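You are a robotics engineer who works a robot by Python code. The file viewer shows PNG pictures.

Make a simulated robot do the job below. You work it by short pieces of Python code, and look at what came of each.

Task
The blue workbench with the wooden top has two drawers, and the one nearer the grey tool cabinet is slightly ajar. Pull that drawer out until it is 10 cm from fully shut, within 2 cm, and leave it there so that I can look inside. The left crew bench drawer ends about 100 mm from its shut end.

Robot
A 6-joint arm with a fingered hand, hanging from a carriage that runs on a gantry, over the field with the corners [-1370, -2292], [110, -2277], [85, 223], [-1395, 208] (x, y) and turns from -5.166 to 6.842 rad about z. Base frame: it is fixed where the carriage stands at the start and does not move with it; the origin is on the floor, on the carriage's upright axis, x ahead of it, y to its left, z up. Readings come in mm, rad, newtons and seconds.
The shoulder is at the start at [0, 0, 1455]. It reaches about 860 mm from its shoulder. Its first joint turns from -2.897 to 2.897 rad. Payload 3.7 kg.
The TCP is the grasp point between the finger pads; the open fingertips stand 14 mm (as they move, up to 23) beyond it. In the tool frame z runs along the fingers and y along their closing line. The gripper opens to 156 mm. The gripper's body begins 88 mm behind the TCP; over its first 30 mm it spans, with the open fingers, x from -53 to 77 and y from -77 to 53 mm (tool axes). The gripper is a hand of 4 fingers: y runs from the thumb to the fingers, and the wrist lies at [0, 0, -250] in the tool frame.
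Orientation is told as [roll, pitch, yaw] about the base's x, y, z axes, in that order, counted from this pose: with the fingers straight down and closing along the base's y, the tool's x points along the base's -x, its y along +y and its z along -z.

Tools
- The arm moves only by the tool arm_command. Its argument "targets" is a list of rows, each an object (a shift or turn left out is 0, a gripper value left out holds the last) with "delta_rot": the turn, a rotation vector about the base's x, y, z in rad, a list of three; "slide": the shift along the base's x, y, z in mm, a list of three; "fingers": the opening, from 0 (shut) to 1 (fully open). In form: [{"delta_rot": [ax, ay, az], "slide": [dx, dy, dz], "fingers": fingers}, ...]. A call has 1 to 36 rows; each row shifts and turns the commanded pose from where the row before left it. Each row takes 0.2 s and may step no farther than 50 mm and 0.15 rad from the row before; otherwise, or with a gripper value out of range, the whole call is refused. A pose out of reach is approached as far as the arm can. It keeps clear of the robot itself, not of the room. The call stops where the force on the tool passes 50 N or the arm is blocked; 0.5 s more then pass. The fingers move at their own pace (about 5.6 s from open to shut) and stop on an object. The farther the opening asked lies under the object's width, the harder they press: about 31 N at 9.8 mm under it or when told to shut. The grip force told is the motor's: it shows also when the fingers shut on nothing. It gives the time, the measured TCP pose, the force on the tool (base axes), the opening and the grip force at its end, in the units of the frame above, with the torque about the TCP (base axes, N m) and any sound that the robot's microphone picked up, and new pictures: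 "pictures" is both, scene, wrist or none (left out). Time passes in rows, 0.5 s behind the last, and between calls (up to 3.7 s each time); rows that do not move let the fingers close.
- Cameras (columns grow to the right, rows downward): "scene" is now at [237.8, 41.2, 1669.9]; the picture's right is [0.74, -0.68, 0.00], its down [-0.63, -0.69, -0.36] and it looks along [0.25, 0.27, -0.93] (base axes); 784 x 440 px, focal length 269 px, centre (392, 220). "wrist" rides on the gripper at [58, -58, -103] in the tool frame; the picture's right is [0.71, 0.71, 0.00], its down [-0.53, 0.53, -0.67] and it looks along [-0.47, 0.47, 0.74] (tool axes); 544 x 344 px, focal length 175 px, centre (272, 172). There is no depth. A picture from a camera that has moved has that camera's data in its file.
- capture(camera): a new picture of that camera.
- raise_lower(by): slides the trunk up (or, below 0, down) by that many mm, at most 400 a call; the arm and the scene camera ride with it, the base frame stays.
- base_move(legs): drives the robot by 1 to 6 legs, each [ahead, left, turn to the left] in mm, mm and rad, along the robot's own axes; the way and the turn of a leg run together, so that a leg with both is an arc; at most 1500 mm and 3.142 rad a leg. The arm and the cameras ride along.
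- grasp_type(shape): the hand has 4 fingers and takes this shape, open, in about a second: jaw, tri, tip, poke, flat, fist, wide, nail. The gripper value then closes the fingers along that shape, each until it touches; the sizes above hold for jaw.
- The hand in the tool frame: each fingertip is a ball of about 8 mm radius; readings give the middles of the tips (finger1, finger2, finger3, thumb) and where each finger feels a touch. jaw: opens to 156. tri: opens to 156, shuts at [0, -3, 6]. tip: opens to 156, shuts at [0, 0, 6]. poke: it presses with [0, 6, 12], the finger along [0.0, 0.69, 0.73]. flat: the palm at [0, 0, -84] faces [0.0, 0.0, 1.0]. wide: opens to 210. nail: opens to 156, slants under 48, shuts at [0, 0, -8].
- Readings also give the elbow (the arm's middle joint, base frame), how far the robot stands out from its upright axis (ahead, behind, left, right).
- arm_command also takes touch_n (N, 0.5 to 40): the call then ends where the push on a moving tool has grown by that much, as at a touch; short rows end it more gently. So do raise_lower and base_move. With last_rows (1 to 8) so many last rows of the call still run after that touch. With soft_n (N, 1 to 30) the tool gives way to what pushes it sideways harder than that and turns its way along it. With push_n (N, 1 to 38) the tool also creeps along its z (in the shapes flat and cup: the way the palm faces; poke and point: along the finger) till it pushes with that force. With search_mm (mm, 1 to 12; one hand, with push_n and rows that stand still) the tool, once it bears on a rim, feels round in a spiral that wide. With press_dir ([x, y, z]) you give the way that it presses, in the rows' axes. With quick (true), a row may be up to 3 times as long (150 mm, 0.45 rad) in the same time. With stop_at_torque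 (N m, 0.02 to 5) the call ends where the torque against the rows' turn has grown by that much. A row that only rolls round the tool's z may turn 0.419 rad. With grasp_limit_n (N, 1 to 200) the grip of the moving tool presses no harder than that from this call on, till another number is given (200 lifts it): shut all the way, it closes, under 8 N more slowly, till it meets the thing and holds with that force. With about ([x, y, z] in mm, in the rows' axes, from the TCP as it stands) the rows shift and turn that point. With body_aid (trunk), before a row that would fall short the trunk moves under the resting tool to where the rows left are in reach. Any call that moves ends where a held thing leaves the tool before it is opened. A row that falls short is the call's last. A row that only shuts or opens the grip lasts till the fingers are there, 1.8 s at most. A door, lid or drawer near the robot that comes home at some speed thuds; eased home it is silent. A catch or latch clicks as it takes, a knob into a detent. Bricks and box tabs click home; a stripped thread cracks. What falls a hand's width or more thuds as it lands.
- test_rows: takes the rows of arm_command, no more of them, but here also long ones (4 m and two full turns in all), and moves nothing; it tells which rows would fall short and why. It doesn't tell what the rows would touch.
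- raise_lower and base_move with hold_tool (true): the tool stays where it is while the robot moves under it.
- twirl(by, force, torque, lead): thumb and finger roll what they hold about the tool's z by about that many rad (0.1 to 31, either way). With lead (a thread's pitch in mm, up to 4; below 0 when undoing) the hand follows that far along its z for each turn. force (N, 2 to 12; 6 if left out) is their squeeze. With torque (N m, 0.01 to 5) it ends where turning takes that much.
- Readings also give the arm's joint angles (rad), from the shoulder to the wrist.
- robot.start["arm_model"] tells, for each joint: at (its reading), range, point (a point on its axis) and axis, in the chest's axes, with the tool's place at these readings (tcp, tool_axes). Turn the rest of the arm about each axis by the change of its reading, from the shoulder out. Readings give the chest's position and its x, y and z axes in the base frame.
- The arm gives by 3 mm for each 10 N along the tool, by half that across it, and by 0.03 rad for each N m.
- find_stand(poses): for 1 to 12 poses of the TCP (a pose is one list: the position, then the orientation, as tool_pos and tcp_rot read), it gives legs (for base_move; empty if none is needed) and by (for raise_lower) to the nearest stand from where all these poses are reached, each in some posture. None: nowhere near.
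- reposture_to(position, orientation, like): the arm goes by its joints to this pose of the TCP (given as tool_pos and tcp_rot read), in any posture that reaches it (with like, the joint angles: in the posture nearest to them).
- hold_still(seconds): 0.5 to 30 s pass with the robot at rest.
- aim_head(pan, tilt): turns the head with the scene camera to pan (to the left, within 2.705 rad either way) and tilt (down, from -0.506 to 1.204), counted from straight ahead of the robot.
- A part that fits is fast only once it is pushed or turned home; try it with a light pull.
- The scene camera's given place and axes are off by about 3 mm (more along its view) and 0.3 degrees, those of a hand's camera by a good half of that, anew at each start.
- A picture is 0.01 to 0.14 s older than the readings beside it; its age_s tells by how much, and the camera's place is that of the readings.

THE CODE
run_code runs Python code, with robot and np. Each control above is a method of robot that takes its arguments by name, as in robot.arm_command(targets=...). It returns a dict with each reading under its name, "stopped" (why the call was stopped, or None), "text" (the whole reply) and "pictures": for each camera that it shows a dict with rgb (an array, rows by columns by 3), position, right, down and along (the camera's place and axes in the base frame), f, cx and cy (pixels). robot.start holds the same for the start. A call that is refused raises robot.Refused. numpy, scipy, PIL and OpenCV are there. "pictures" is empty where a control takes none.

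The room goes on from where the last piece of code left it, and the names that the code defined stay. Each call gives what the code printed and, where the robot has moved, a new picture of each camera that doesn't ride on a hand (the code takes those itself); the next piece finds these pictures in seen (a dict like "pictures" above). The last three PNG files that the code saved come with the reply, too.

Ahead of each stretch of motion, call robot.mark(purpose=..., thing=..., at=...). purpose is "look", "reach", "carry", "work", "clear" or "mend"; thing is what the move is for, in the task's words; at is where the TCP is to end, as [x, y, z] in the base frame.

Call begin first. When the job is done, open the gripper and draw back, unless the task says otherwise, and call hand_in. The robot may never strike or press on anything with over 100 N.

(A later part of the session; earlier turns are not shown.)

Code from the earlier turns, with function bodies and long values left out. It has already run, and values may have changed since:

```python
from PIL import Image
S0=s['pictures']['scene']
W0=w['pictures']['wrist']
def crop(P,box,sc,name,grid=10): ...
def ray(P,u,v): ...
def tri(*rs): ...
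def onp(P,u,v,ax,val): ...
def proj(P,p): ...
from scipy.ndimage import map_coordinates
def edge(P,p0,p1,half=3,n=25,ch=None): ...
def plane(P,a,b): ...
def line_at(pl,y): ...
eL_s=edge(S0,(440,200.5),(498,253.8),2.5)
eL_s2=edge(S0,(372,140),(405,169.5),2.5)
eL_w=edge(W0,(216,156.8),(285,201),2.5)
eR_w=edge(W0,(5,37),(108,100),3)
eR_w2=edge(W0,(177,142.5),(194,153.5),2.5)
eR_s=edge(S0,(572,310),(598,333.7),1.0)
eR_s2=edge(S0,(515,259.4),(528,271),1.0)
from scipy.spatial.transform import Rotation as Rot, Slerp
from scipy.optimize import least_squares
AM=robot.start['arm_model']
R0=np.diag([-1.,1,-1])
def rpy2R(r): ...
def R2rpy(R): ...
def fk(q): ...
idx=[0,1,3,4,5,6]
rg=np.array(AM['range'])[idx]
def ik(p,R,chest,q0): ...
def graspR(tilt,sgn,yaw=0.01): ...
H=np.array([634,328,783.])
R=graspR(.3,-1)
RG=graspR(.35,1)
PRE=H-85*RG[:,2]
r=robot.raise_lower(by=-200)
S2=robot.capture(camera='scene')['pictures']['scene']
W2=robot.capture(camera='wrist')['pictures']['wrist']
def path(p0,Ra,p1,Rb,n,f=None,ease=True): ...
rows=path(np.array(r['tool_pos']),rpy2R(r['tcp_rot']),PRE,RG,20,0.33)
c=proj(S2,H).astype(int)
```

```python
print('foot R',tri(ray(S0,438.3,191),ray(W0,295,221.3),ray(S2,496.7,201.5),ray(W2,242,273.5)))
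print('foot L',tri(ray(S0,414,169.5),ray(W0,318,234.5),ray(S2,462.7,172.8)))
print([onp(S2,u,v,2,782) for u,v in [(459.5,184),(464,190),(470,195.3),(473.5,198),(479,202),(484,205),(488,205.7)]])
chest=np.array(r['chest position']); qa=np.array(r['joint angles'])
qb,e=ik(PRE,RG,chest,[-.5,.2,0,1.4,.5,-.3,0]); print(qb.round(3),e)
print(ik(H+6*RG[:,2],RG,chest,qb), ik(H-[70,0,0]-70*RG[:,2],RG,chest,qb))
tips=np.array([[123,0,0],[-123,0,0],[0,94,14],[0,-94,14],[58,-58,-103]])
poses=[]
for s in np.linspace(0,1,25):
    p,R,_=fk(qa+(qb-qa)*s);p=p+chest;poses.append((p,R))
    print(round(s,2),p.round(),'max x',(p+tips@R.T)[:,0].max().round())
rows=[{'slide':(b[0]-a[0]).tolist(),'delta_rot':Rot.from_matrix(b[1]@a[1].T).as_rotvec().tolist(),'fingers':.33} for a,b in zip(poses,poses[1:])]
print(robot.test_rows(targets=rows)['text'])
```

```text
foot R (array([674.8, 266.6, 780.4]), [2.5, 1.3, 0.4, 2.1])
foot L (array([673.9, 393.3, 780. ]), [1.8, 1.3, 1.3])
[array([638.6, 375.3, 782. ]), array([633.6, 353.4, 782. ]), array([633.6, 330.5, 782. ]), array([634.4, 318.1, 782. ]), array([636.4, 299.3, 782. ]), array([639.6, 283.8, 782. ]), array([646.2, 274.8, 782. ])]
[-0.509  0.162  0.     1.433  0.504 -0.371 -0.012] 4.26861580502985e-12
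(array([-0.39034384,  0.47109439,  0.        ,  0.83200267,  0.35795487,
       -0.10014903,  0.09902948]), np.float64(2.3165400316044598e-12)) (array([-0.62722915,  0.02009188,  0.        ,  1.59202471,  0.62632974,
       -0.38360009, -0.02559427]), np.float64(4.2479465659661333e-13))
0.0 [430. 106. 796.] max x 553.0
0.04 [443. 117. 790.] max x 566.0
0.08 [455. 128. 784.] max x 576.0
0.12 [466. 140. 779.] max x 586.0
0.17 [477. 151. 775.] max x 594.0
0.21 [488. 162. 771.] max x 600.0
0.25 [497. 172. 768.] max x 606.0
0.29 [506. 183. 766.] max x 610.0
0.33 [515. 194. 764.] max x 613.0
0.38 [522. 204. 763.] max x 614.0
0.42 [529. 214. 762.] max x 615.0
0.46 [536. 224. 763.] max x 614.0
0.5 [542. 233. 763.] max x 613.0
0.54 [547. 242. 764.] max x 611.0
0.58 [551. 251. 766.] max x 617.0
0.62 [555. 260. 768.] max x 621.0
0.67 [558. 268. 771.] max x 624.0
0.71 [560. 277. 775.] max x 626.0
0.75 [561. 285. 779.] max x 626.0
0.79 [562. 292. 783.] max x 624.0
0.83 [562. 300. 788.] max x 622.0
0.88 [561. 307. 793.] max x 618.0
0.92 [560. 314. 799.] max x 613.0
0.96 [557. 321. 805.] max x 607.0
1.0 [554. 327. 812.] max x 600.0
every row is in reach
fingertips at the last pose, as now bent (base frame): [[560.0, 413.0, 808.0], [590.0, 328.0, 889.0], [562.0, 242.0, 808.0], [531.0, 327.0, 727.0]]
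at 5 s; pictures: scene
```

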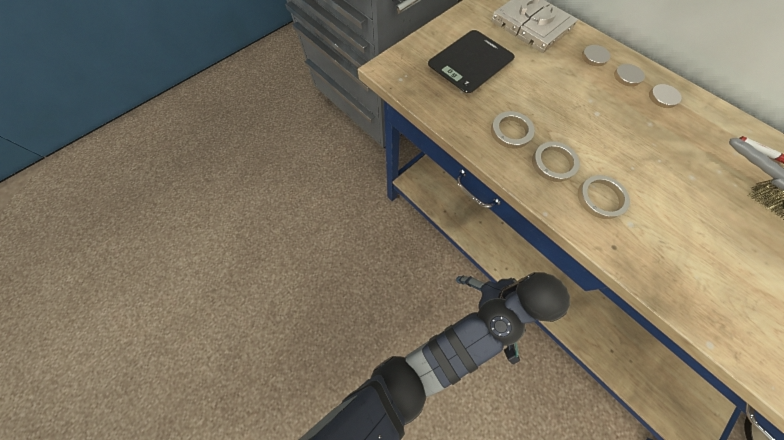

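```python
H=np.array([634,329.5,781.]); PRE=H-90*RG[:,2]
qb,e=ik(PRE,RG,chest,qb)
poses=[]
for t in np.linspace(0,1,25):
    s=0.6*t+0.4*(3*t*t-2*t**3)
    q=qa+(qb-qa)*s; q[1]-=0.09*np.sin(np.pi*s); q[3]+=0.10*np.sin(np.pi*s)
    p,R,_=fk(q);poses.append((p+chest,R))
print('max x',max((p+tips@R.T)[:,0].max() for p,R in poses))
rows=[{'slide':(b[0]-a[0]).tolist(),'delta_rot':Rot.from_matrix(b[1]@a[1].T).as_rotvec().tolist(),'fingers':.28} for a,b in zip(poses,poses[1:])]
t=robot.test_rows(targets=rows)['text'];print(t, max(np.linalg.norm(x['delta_rot']) for x in rows))
if t.startswith('every row'):
    robot.mark(purpose='reach',thing='handle of the left bench drawer',at=PRE.tolist())
    print(robot.grasp_type(shape='tip')['fingertips'])
    r=robot.arm_command(targets=rows,pictures='both');print(r['text'],PRE,R2rpy(RG))
    S3=r['pictures']['scene'];W3=r['pictures']['wrist']
    Image.fromarray(W3['rgb']).resize((1088,688),Image.LANCZOS).save('w3.png')
    print(proj(W3,H))
```

```text
max x 604.8810333563679
every row is in reach
fingertips at the last pose, as now bent (base frame): [[555.0, 415.0, 808.0], [586.0, 329.0, 889.0], [557.0, 243.0, 808.0], [527.0, 328.0, 727.0]] 0.10014376503716864
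[[113.0, 0.6, -9.3], [-0.2, 86.1, 6.5], [-113.1, 0.1, -10.1], [0.1, -86.0, 5.9]]
time: 10.8
tool_pos: [550.5, 329.6, 809.7]
tcp_rot: [1.22, -0.002, -1.556]
contact_force: [1.1, -1.2, 0.5]
wrist_torque: [0.02, 0.0, 0.0]
gripper_width: 44.4
finger_force: 0.0
shape: tip
fingertips: [[112.0, -0.2, -9.1], [-0.4, 29.2, 5.3], [-111.8, 0.0, -8.5], [0.1, -30.3, 6.0]]
joint angles: [-0.52, 0.15, 0.0, 1.443, 0.511, -0.372, -0.014]
elbow: [71.8, 229.5, 923.2]
joints allow a turn about the tool's z of: [2.967, -2.967]
trunk travel left (down, up): [-321.0, 358.0]
robot x, y, heading: [1.3, 188.1, -0.003]
stands out: [576.0, 94.0, 266.0, 94.0]
chest position: [-0.8, 186.7, 1256.1]
chest axes: [[1.0, 0.0, 0.0001], [0.0, 1.0, -0.0001], [-0.0001, 0.0001, 1.0]]
head pan, tilt: [0.827, 1.201] [549.46068299 328.65457865 811.86080267] [ 1.22079633  0.         -1.56079633]
[272.08121321 112.68043941]
at 11 s; pictures: scene, w3.png
```

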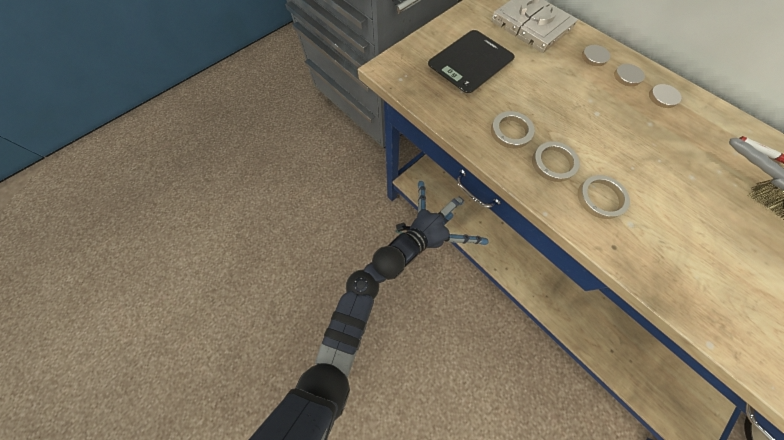

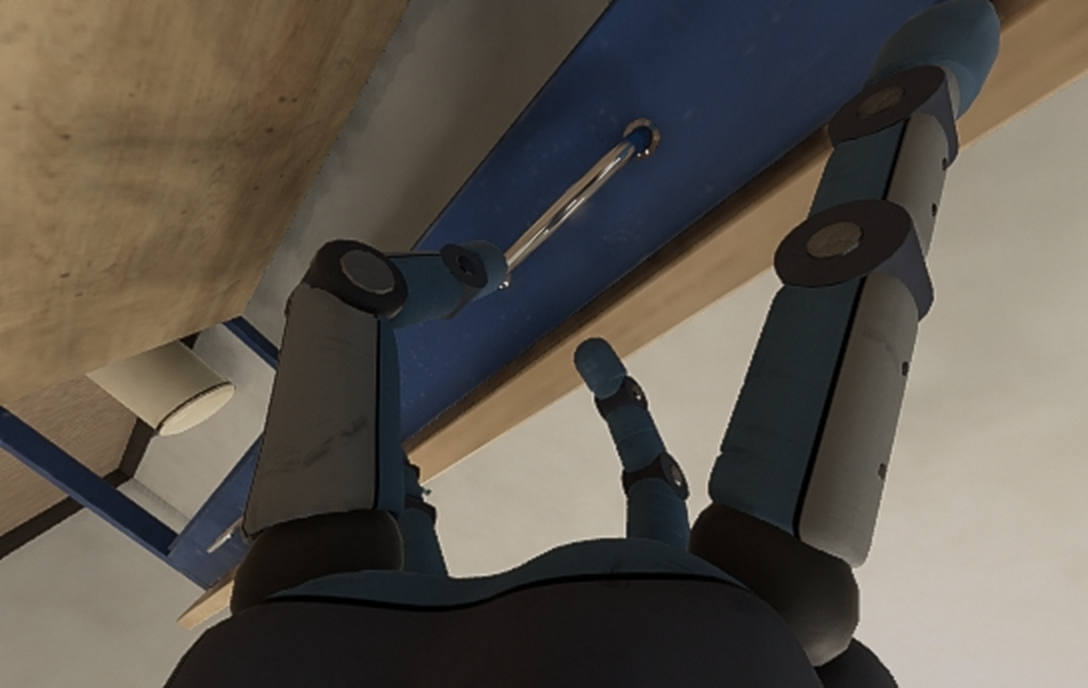

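```python
print('foot L',tri(ray(S0,414,169.5),ray(W0,318,234.5),ray(S2,462.7,172.8),ray(W3,321,69)))
print(tri(ray(S2,462.7,172.8),ray(W3,321,69)))
print([onp(W3,u,v,0,634) for u,v in [(257,128),(265,120.5),(272,113.5),(285,101),(300,86.5)]])
crop(W3,(220,45,350,160),8,'a.png')
# reference edges before the pull
eL2=edge(S2,(505,222),(580,286),2.5); eR2=edge(S2,(603,294.5),(725,398),2.5)
print(eL2,eR2)
print([onp(S2,*p,2,721) for p in (*eL2[:2],*eR2[:2])])
crop(S2,(540,240,760,430),5,'b.png')
```

```text
foot L (array([673.8, 393.9, 780.4]), [2.5, 1.3, 0.7, 2.0])
(array([673.9, 395. , 781.3]), [0.7, 0.7])
[array([634. , 303.3, 781.7]), array([634. , 317.1, 781.8]), array([634. , 328.8, 781.6]), array([634. , 348.7, 781.6]), array([634. , 369.5, 781.5])]
(array([504.96871854, 222.03660386]), array([579.67114318, 286.38487849]), np.float64(0.032941209588009716)) (array([603.58140287, 293.81458047]), array([725.69519627, 397.18061315]), np.float64(0.03931600088445061))
[array([678.5, 210. , 721. ]), array([680.3, -46.7, 721. ]), array([ 710.9, -101.5,  721. ]), array([ 713.3, -427.8,  721. ])]
at 11 s; pictures: a.png, b.png
```

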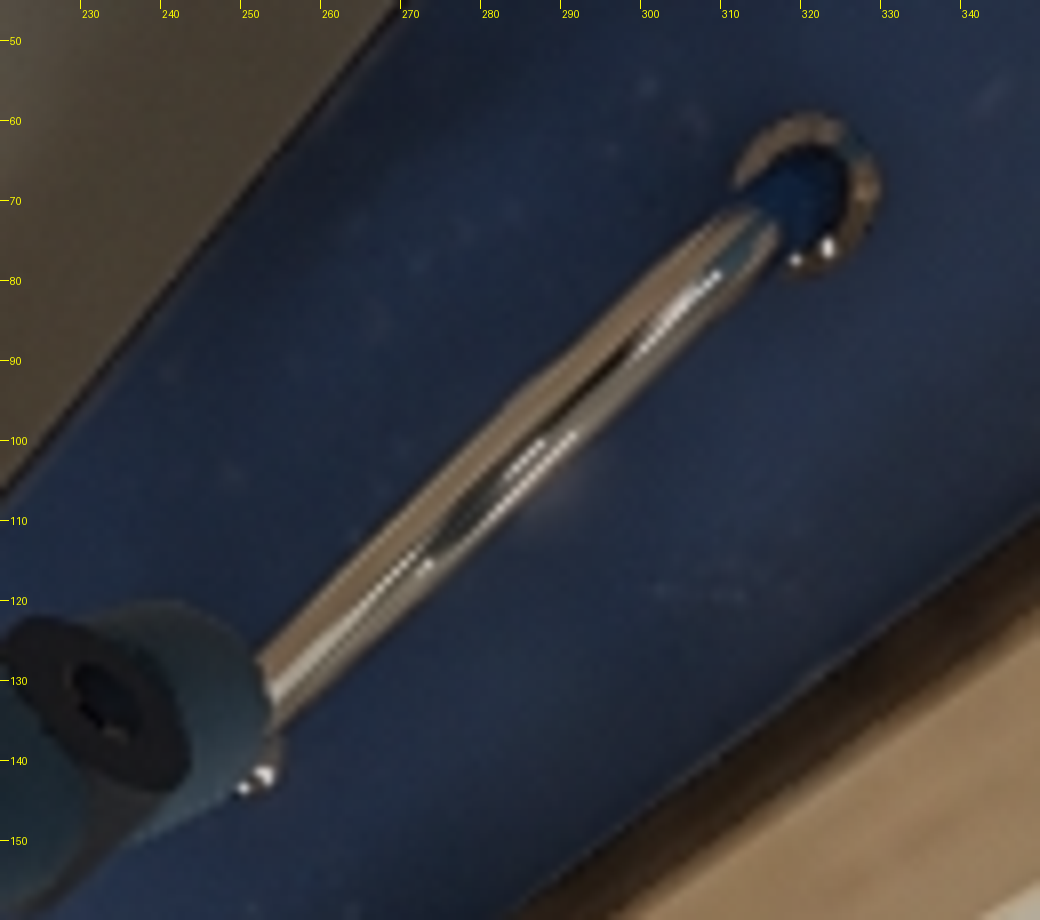

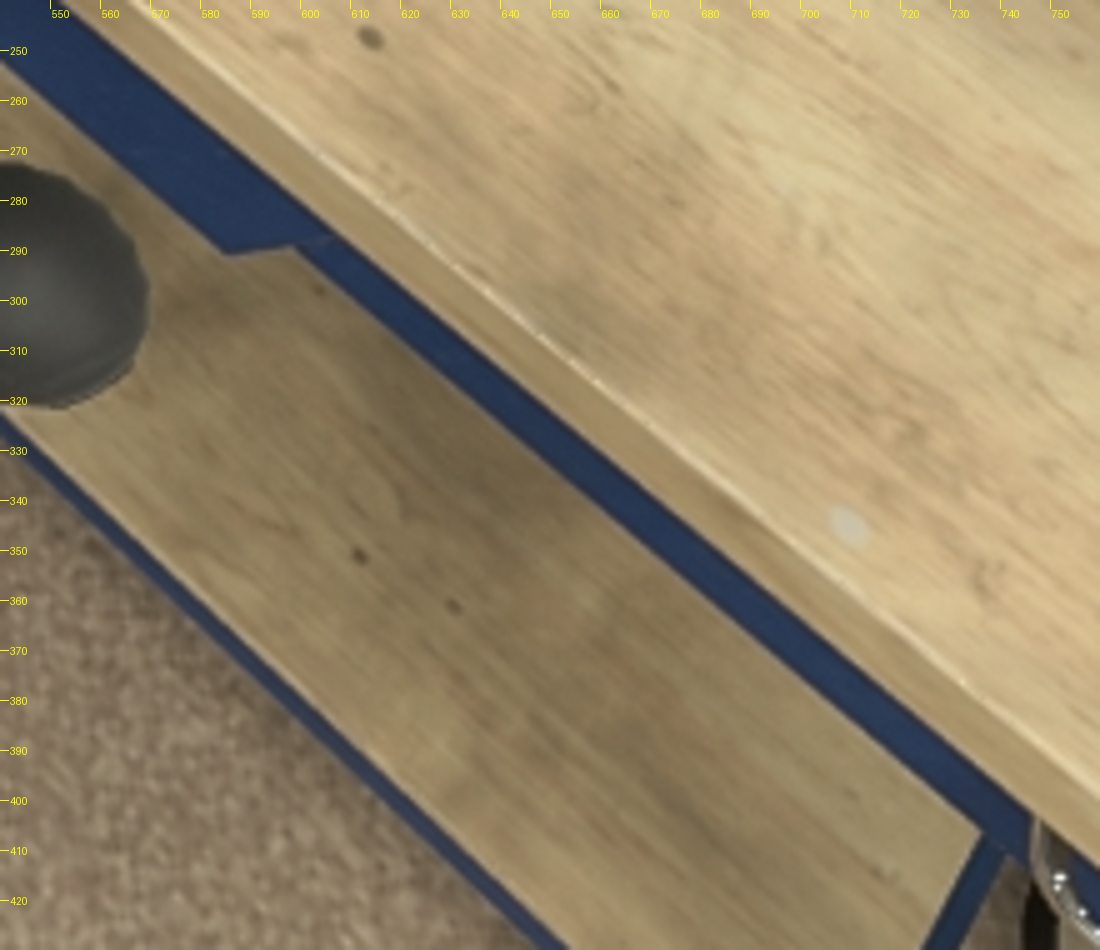

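```python
H=np.array([634,330,781.5]); G=H+1.5*RG[:,2]
robot.mark(purpose='reach',thing='handle of the left bench drawer',at=G.tolist())
rows=path(np.array(r['tool_pos']),RG,G,RG,8,0.22)
r=robot.arm_command(targets=rows,pictures='wrist');print(r['text'],G)
W4=r['pictures']['wrist'];Image.fromarray(W4['rgb']).resize((1088,688),Image.LANCZOS).save('w4.png')
if r['stopped'] is None and np.linalg.norm(r['contact_force'])<4 and np.linalg.norm(np.array(r['tool_pos'])-G)<4:
    r=robot.arm_command(targets=[{'fingers':0}],pictures='both');print(r['text'])
    W5=r['pictures']['wrist'];S5=r['pictures']['scene'];Image.fromarray(W5['rgb']).resize((1088,688),Image.LANCZOS).save('w5.png')
    e=edge(S5,(505,222),(580,286),4);print(e,[onp(S5,*p,2,721) for p in e[:2]])
```

```text
time: 12.7
tool_pos: [636.2, 330.9, 781.1]
tcp_rot: [1.22, -0.004, -1.556]
contact_force: [-0.2, 0.4, -0.1]
wrist_torque: [-0.02, 0.01, -0.02]
gripper_width: 34.6
finger_force: 0.0
shape: tip
fingertips: [[114.1, 0.5, -11.0], [0.0, 24.9, 6.5], [-113.6, 0.8, -10.4], [-0.1, -25.5, 6.3]]
joint angles: [-0.398, 0.449, 0.0, 0.878, 0.363, -0.124, 0.087]
elbow: [163.9, 253.7, 963.6]
joints allow a turn about the tool's z of: [2.793, -2.967]
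trunk travel left (down, up): [-321.0, 358.0]
robot x, y, heading: [1.3, 188.1, -0.003]
stands out: [660.0, 94.0, 269.0, 94.0]
chest position: [-0.8, 186.8, 1256.1]
chest axes: [[1.0, 0.0, 0.0001], [0.0, 1.0, 0.0], [-0.0001, 0.0, 1.0]]
head pan, tilt: [0.827, 1.201] [635.40898862 330.01409036 780.98565329]
time: 14.8
tool_pos: [635.1, 330.1, 780.2]
tcp_rot: [1.216, -0.002, -1.557]
contact_force: [2.7, -0.6, -0.5]
mean force: [0.83, -0.13, -0.26]
wrist_torque: [-0.05, -0.07, -0.02]
gripper_width: 4.4
finger_force: 14.2
shape: tip
fingertips: [[103.7, 0.2, -3.0], [0.3, -0.4, 2.1], [-104.0, 0.4, -2.6], [-0.1, -9.6, 4.0]]
joint angles: [-0.396, 0.45, 0.0, 0.871, 0.361, -0.12, 0.089]
elbow: [163.9, 253.7, 963.6]
joints allow a turn about the tool's z of: [2.793, -2.967]
trunk travel left (down, up): [-321.0, 358.0]
robot x, y, heading: [1.3, 188.1, -0.003]
stands out: [647.0, 94.0, 257.0, 94.0]
chest position: [-1.0, 186.5, 1256.0]
chest axes: [[1.0, 0.0, -0.0001], [0.0, 1.0, -0.0002], [0.0001, 0.0002, 1.0]]
head pan, tilt: [0.827, 1.201]
(array([503.57836133, 223.66771908]), array([578.17281303, 288.14131365]), np.float64(0.04915270868028769)) [array([671.1, 209.3, 721. ]), array([673.1, -46.8, 721. ])]
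at 15 s; pictures: scene, w4.png, w5.png
```

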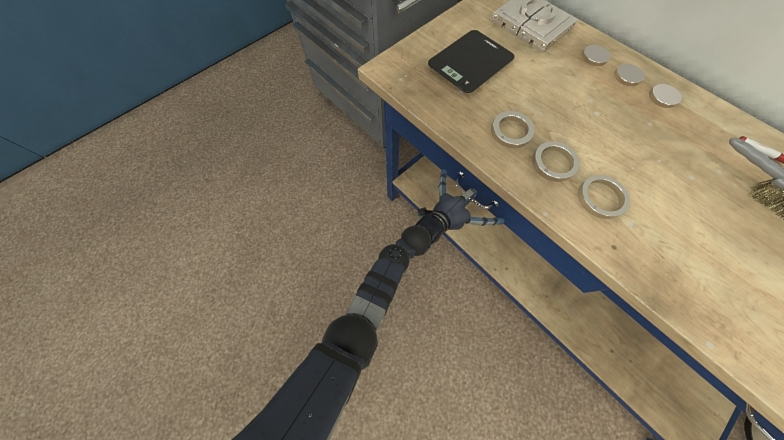

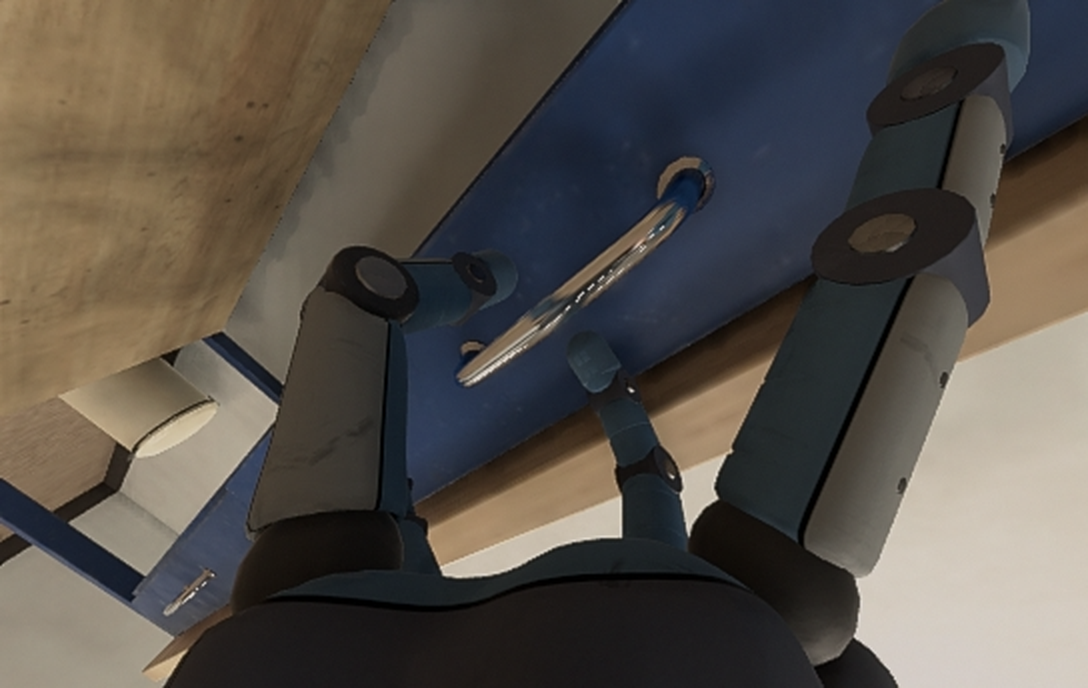

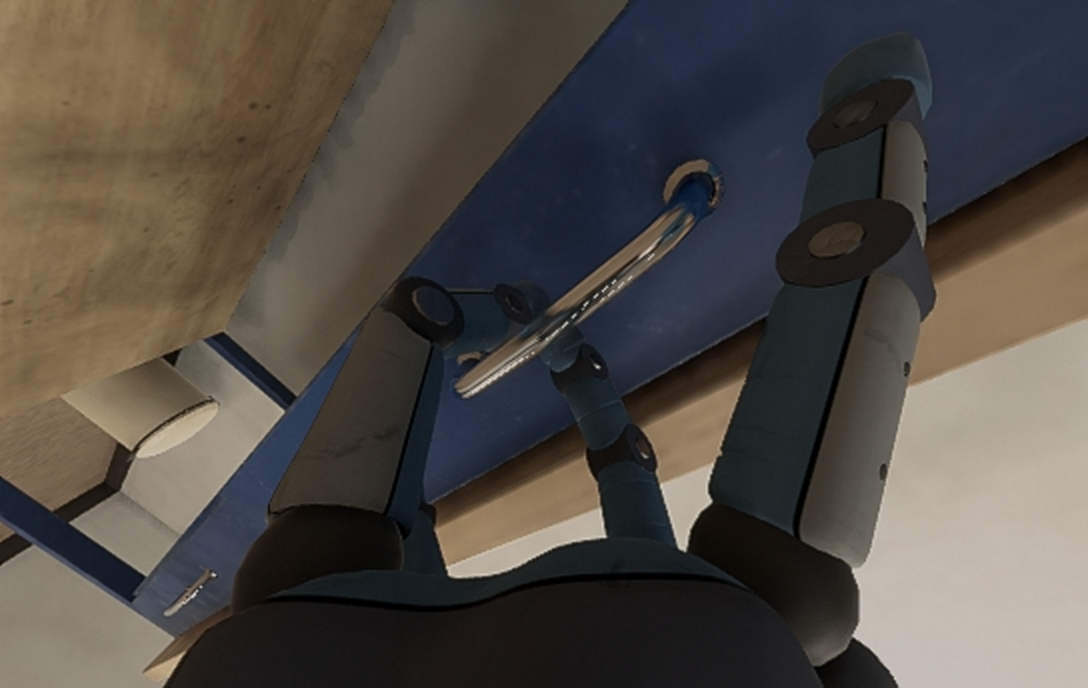

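```python
d=np.array([-1,-0.008,0])*62.5
p0=np.array(r['tool_pos'])
robot.mark(purpose='work',thing='left bench drawer',at=(p0+d).tolist())
t=np.linspace(0,1,13);s=3*t**2-2*t**3
rows=[{'slide':(d*k).tolist()} for k in np.diff(s)]
r=robot.arm_command(targets=rows,pictures='both');print(r['text'])
W6=r['pictures']['wrist'];S6=r['pictures']['scene'];Image.fromarray(W6['rgb']).resize((1088,688),Image.LANCZOS).save('w6.png')
def measure(S):
    a=proj(S,[609.3,120,721]);b=proj(S,[610.4,-40,721])
    e=edge(S,a,b,4);L=[onp(S,*p,2,721) for p in e[:2]]
    e2=edge(S,proj(S,[711.2,-150,721]),proj(S,[713.3,-420,721]),2.5);Rr=[onp(S,*p,2,721) for p in e2[:2]]
    xr=Rr[0][0]+(Rr[1][0]-Rr[0][0])/(Rr[1][1]-Rr[0][1])*(L[1][1]-Rr[0][1])
    print(L,Rr,e[2],e2[2],'open',xr-L[1][0])
measure(S6)
crop(S6,(350,80,650,330),4,'b.png',20)
```

```text
time: 17.6
tool_pos: [575.5, 328.9, 780.0]
tcp_rot: [1.22, -0.003, -1.557]
contact_force: [3.6, -1.0, 0.4]
wrist_torque: [-0.01, -0.08, 0.05]
gripper_width: 3.5
finger_force: 31.0
shape: tip
fingertips: [[89.4, -0.2, 3.5], [0.1, -0.9, 1.9], [-90.4, -0.6, 4.7], [0.5, -10.1, 4.8]]
joint angles: [-0.476, 0.236, 0.0, 1.208, 0.445, -0.236, 0.054]
elbow: [101.7, 238.5, 935.3]
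joints allow a turn about the tool's z of: [2.967, -2.967]
trunk travel left (down, up): [-321.0, 358.0]
robot x, y, heading: [1.3, 188.1, -0.003]
stands out: [593.0, 94.0, 241.0, 94.0]
chest position: [-0.6, 186.3, 1256.1]
chest axes: [[1.0, 0.0, 0.0003], [0.0, 1.0, -0.0004], [-0.0003, 0.0004, 1.0]]
head pan, tilt: [0.827, 1.201]
[array([610.9, 120.1, 721. ]), array([612., -40., 721.])] [array([ 711.3, -149.9,  721. ]), array([ 713.3, -419.9,  721. ])] 0.02978734339557813 0.0295091903857017 open 98.48592592592593
at 18 s; pictures: scene, w6.png, b.png
```

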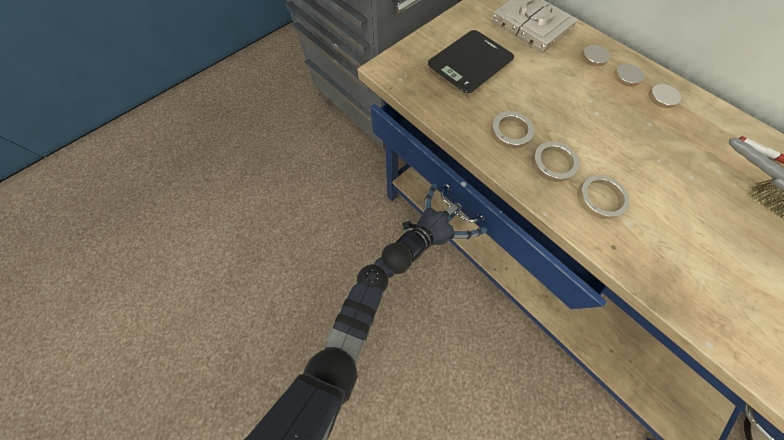

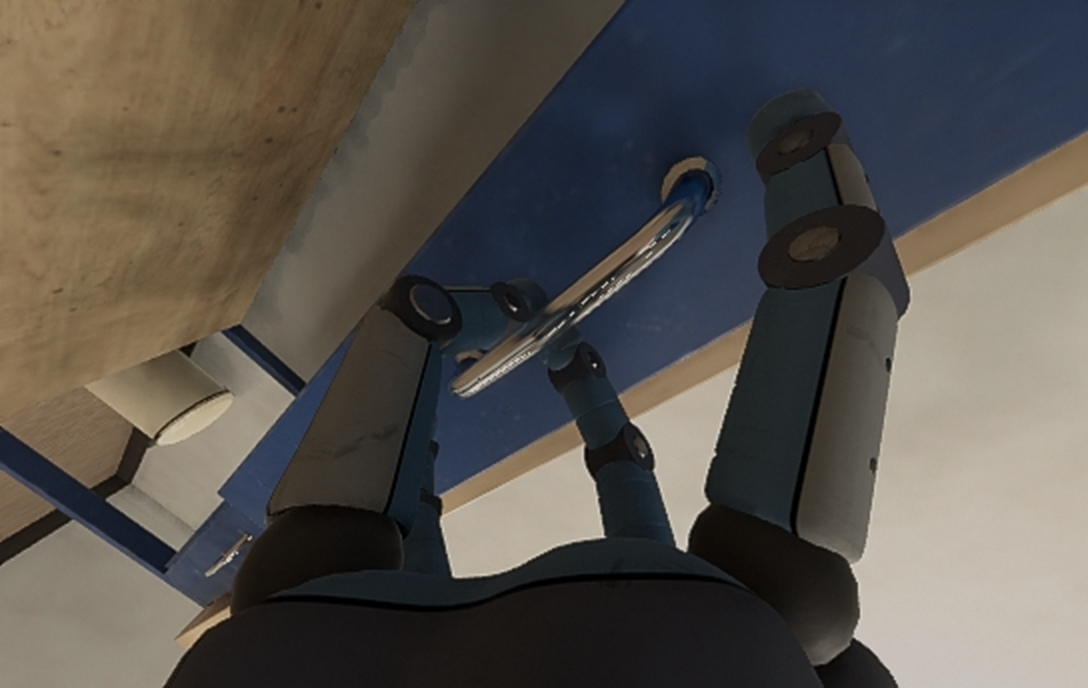

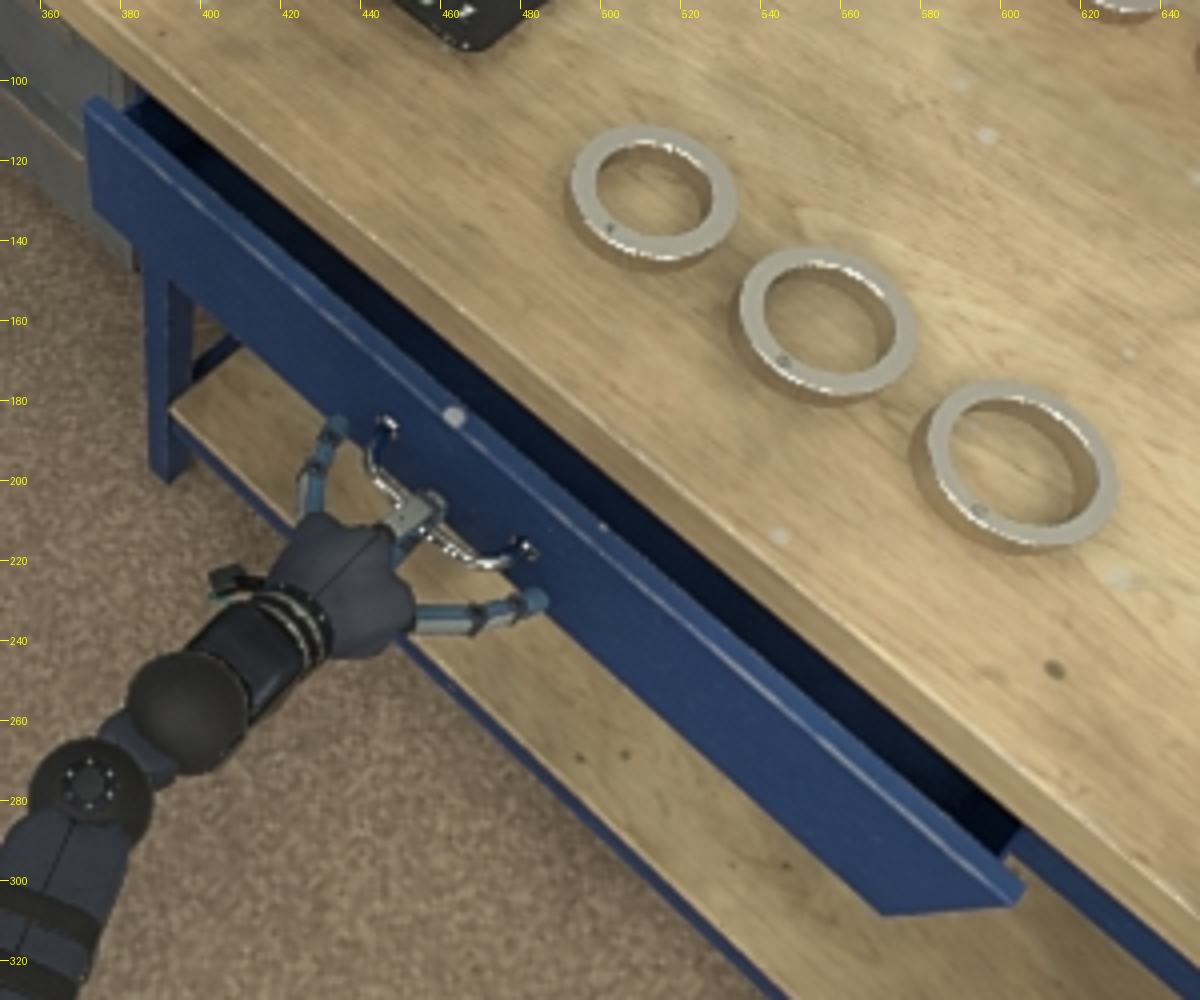

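```python
p0=np.array(r['tool_pos']);E=p0-130*RG[:,2]
rows=path(p0,RG,E,RG,10,0.75)
t=robot.test_rows(targets=rows)['text'];print(t)
robot.mark(purpose='clear',thing='handle of the left bench drawer',at=E.tolist())
r=robot.arm_command(targets=[{'fingers':0.3}]);print(r['gripper_width'],r['fingertips'],r['contact_force'])
if r['gripper_width']>28 and t.startswith('every row'):
    r=robot.arm_command(targets=rows,pictures='both');print(r['text'])
    S7=r['pictures']['scene'];measure(S7)
    Image.fromarray(r['pictures']['wrist']['rgb']).resize((1088,688),Image.LANCZOS).save('w7.png')
```

```text
every row is in reach
fingertips at the last pose, as now bent (base frame): [[454.0, 417.0, 824.0], [453.0, 327.0, 824.0], [457.0, 237.0, 824.0], [453.0, 327.0, 815.0]]
49.6 [[111.7, 0.0, -7.7], [-0.6, 31.9, 5.8], [-109.4, 0.1, -7.2], [0.1, -32.5, 6.1]] [-0.1, -0.3, 0.4]
time: 22.3
tool_pos: [451.3, 326.8, 826.0]
tcp_rot: [1.219, -0.003, -1.555]
contact_force: [0.5, 0.2, -0.3]
wrist_torque: [-0.01, 0.01, -0.01]
gripper_width: 114.9
finger_force: 0.2
shape: tip
fingertips: [[110.5, -0.3, -6.5], [0.2, 66.6, 6.2], [-113.8, -0.2, -11.2], [0.1, -65.2, 6.2]]
joint angles: [-0.77, -0.091, 0.0, 1.798, 0.796, -0.45, -0.108]
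elbow: [3.3, 192.9, 914.3]
joints allow a turn about the tool's z of: [2.967, -2.793]
trunk travel left (down, up): [-322.0, 357.0]
robot x, y, heading: [1.3, 188.1, -0.003]
stands out: [491.0, 94.0, 261.0, 94.0]
chest position: [-1.0, 186.7, 1256.1]
chest axes: [[1.0, 0.0, 0.0], [0.0, 1.0, 0.0], [0.0, 0.0, 1.0]]
head pan, tilt: [0.827, 1.201]
[array([611., 120., 721.]), array([612.1, -40.1, 721. ])] [array([ 711.5, -150. ,  721. ]), array([ 713.4, -420. ,  721. ])] 0.02758619862042681 0.04611320125053597 open 98.62662962962963
at 22 s; pictures: scene, w7.png
```

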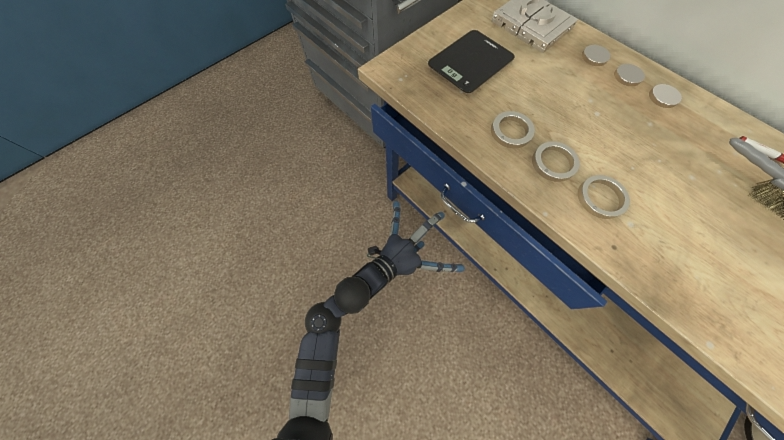

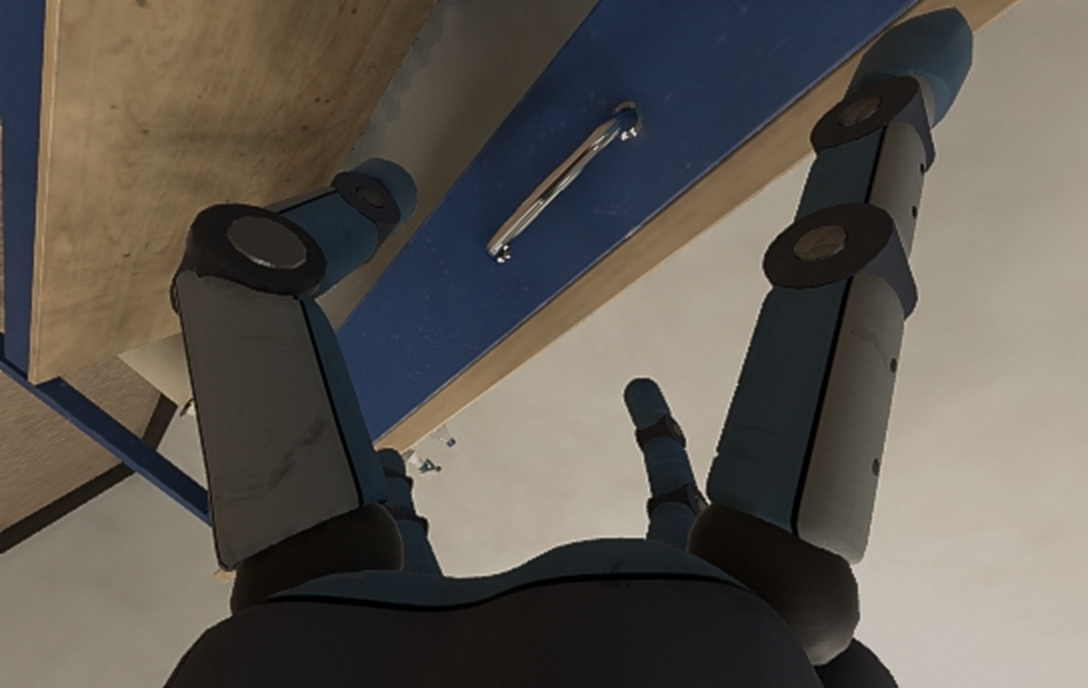

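Request:
hand_in()

```text
Handed in.
```

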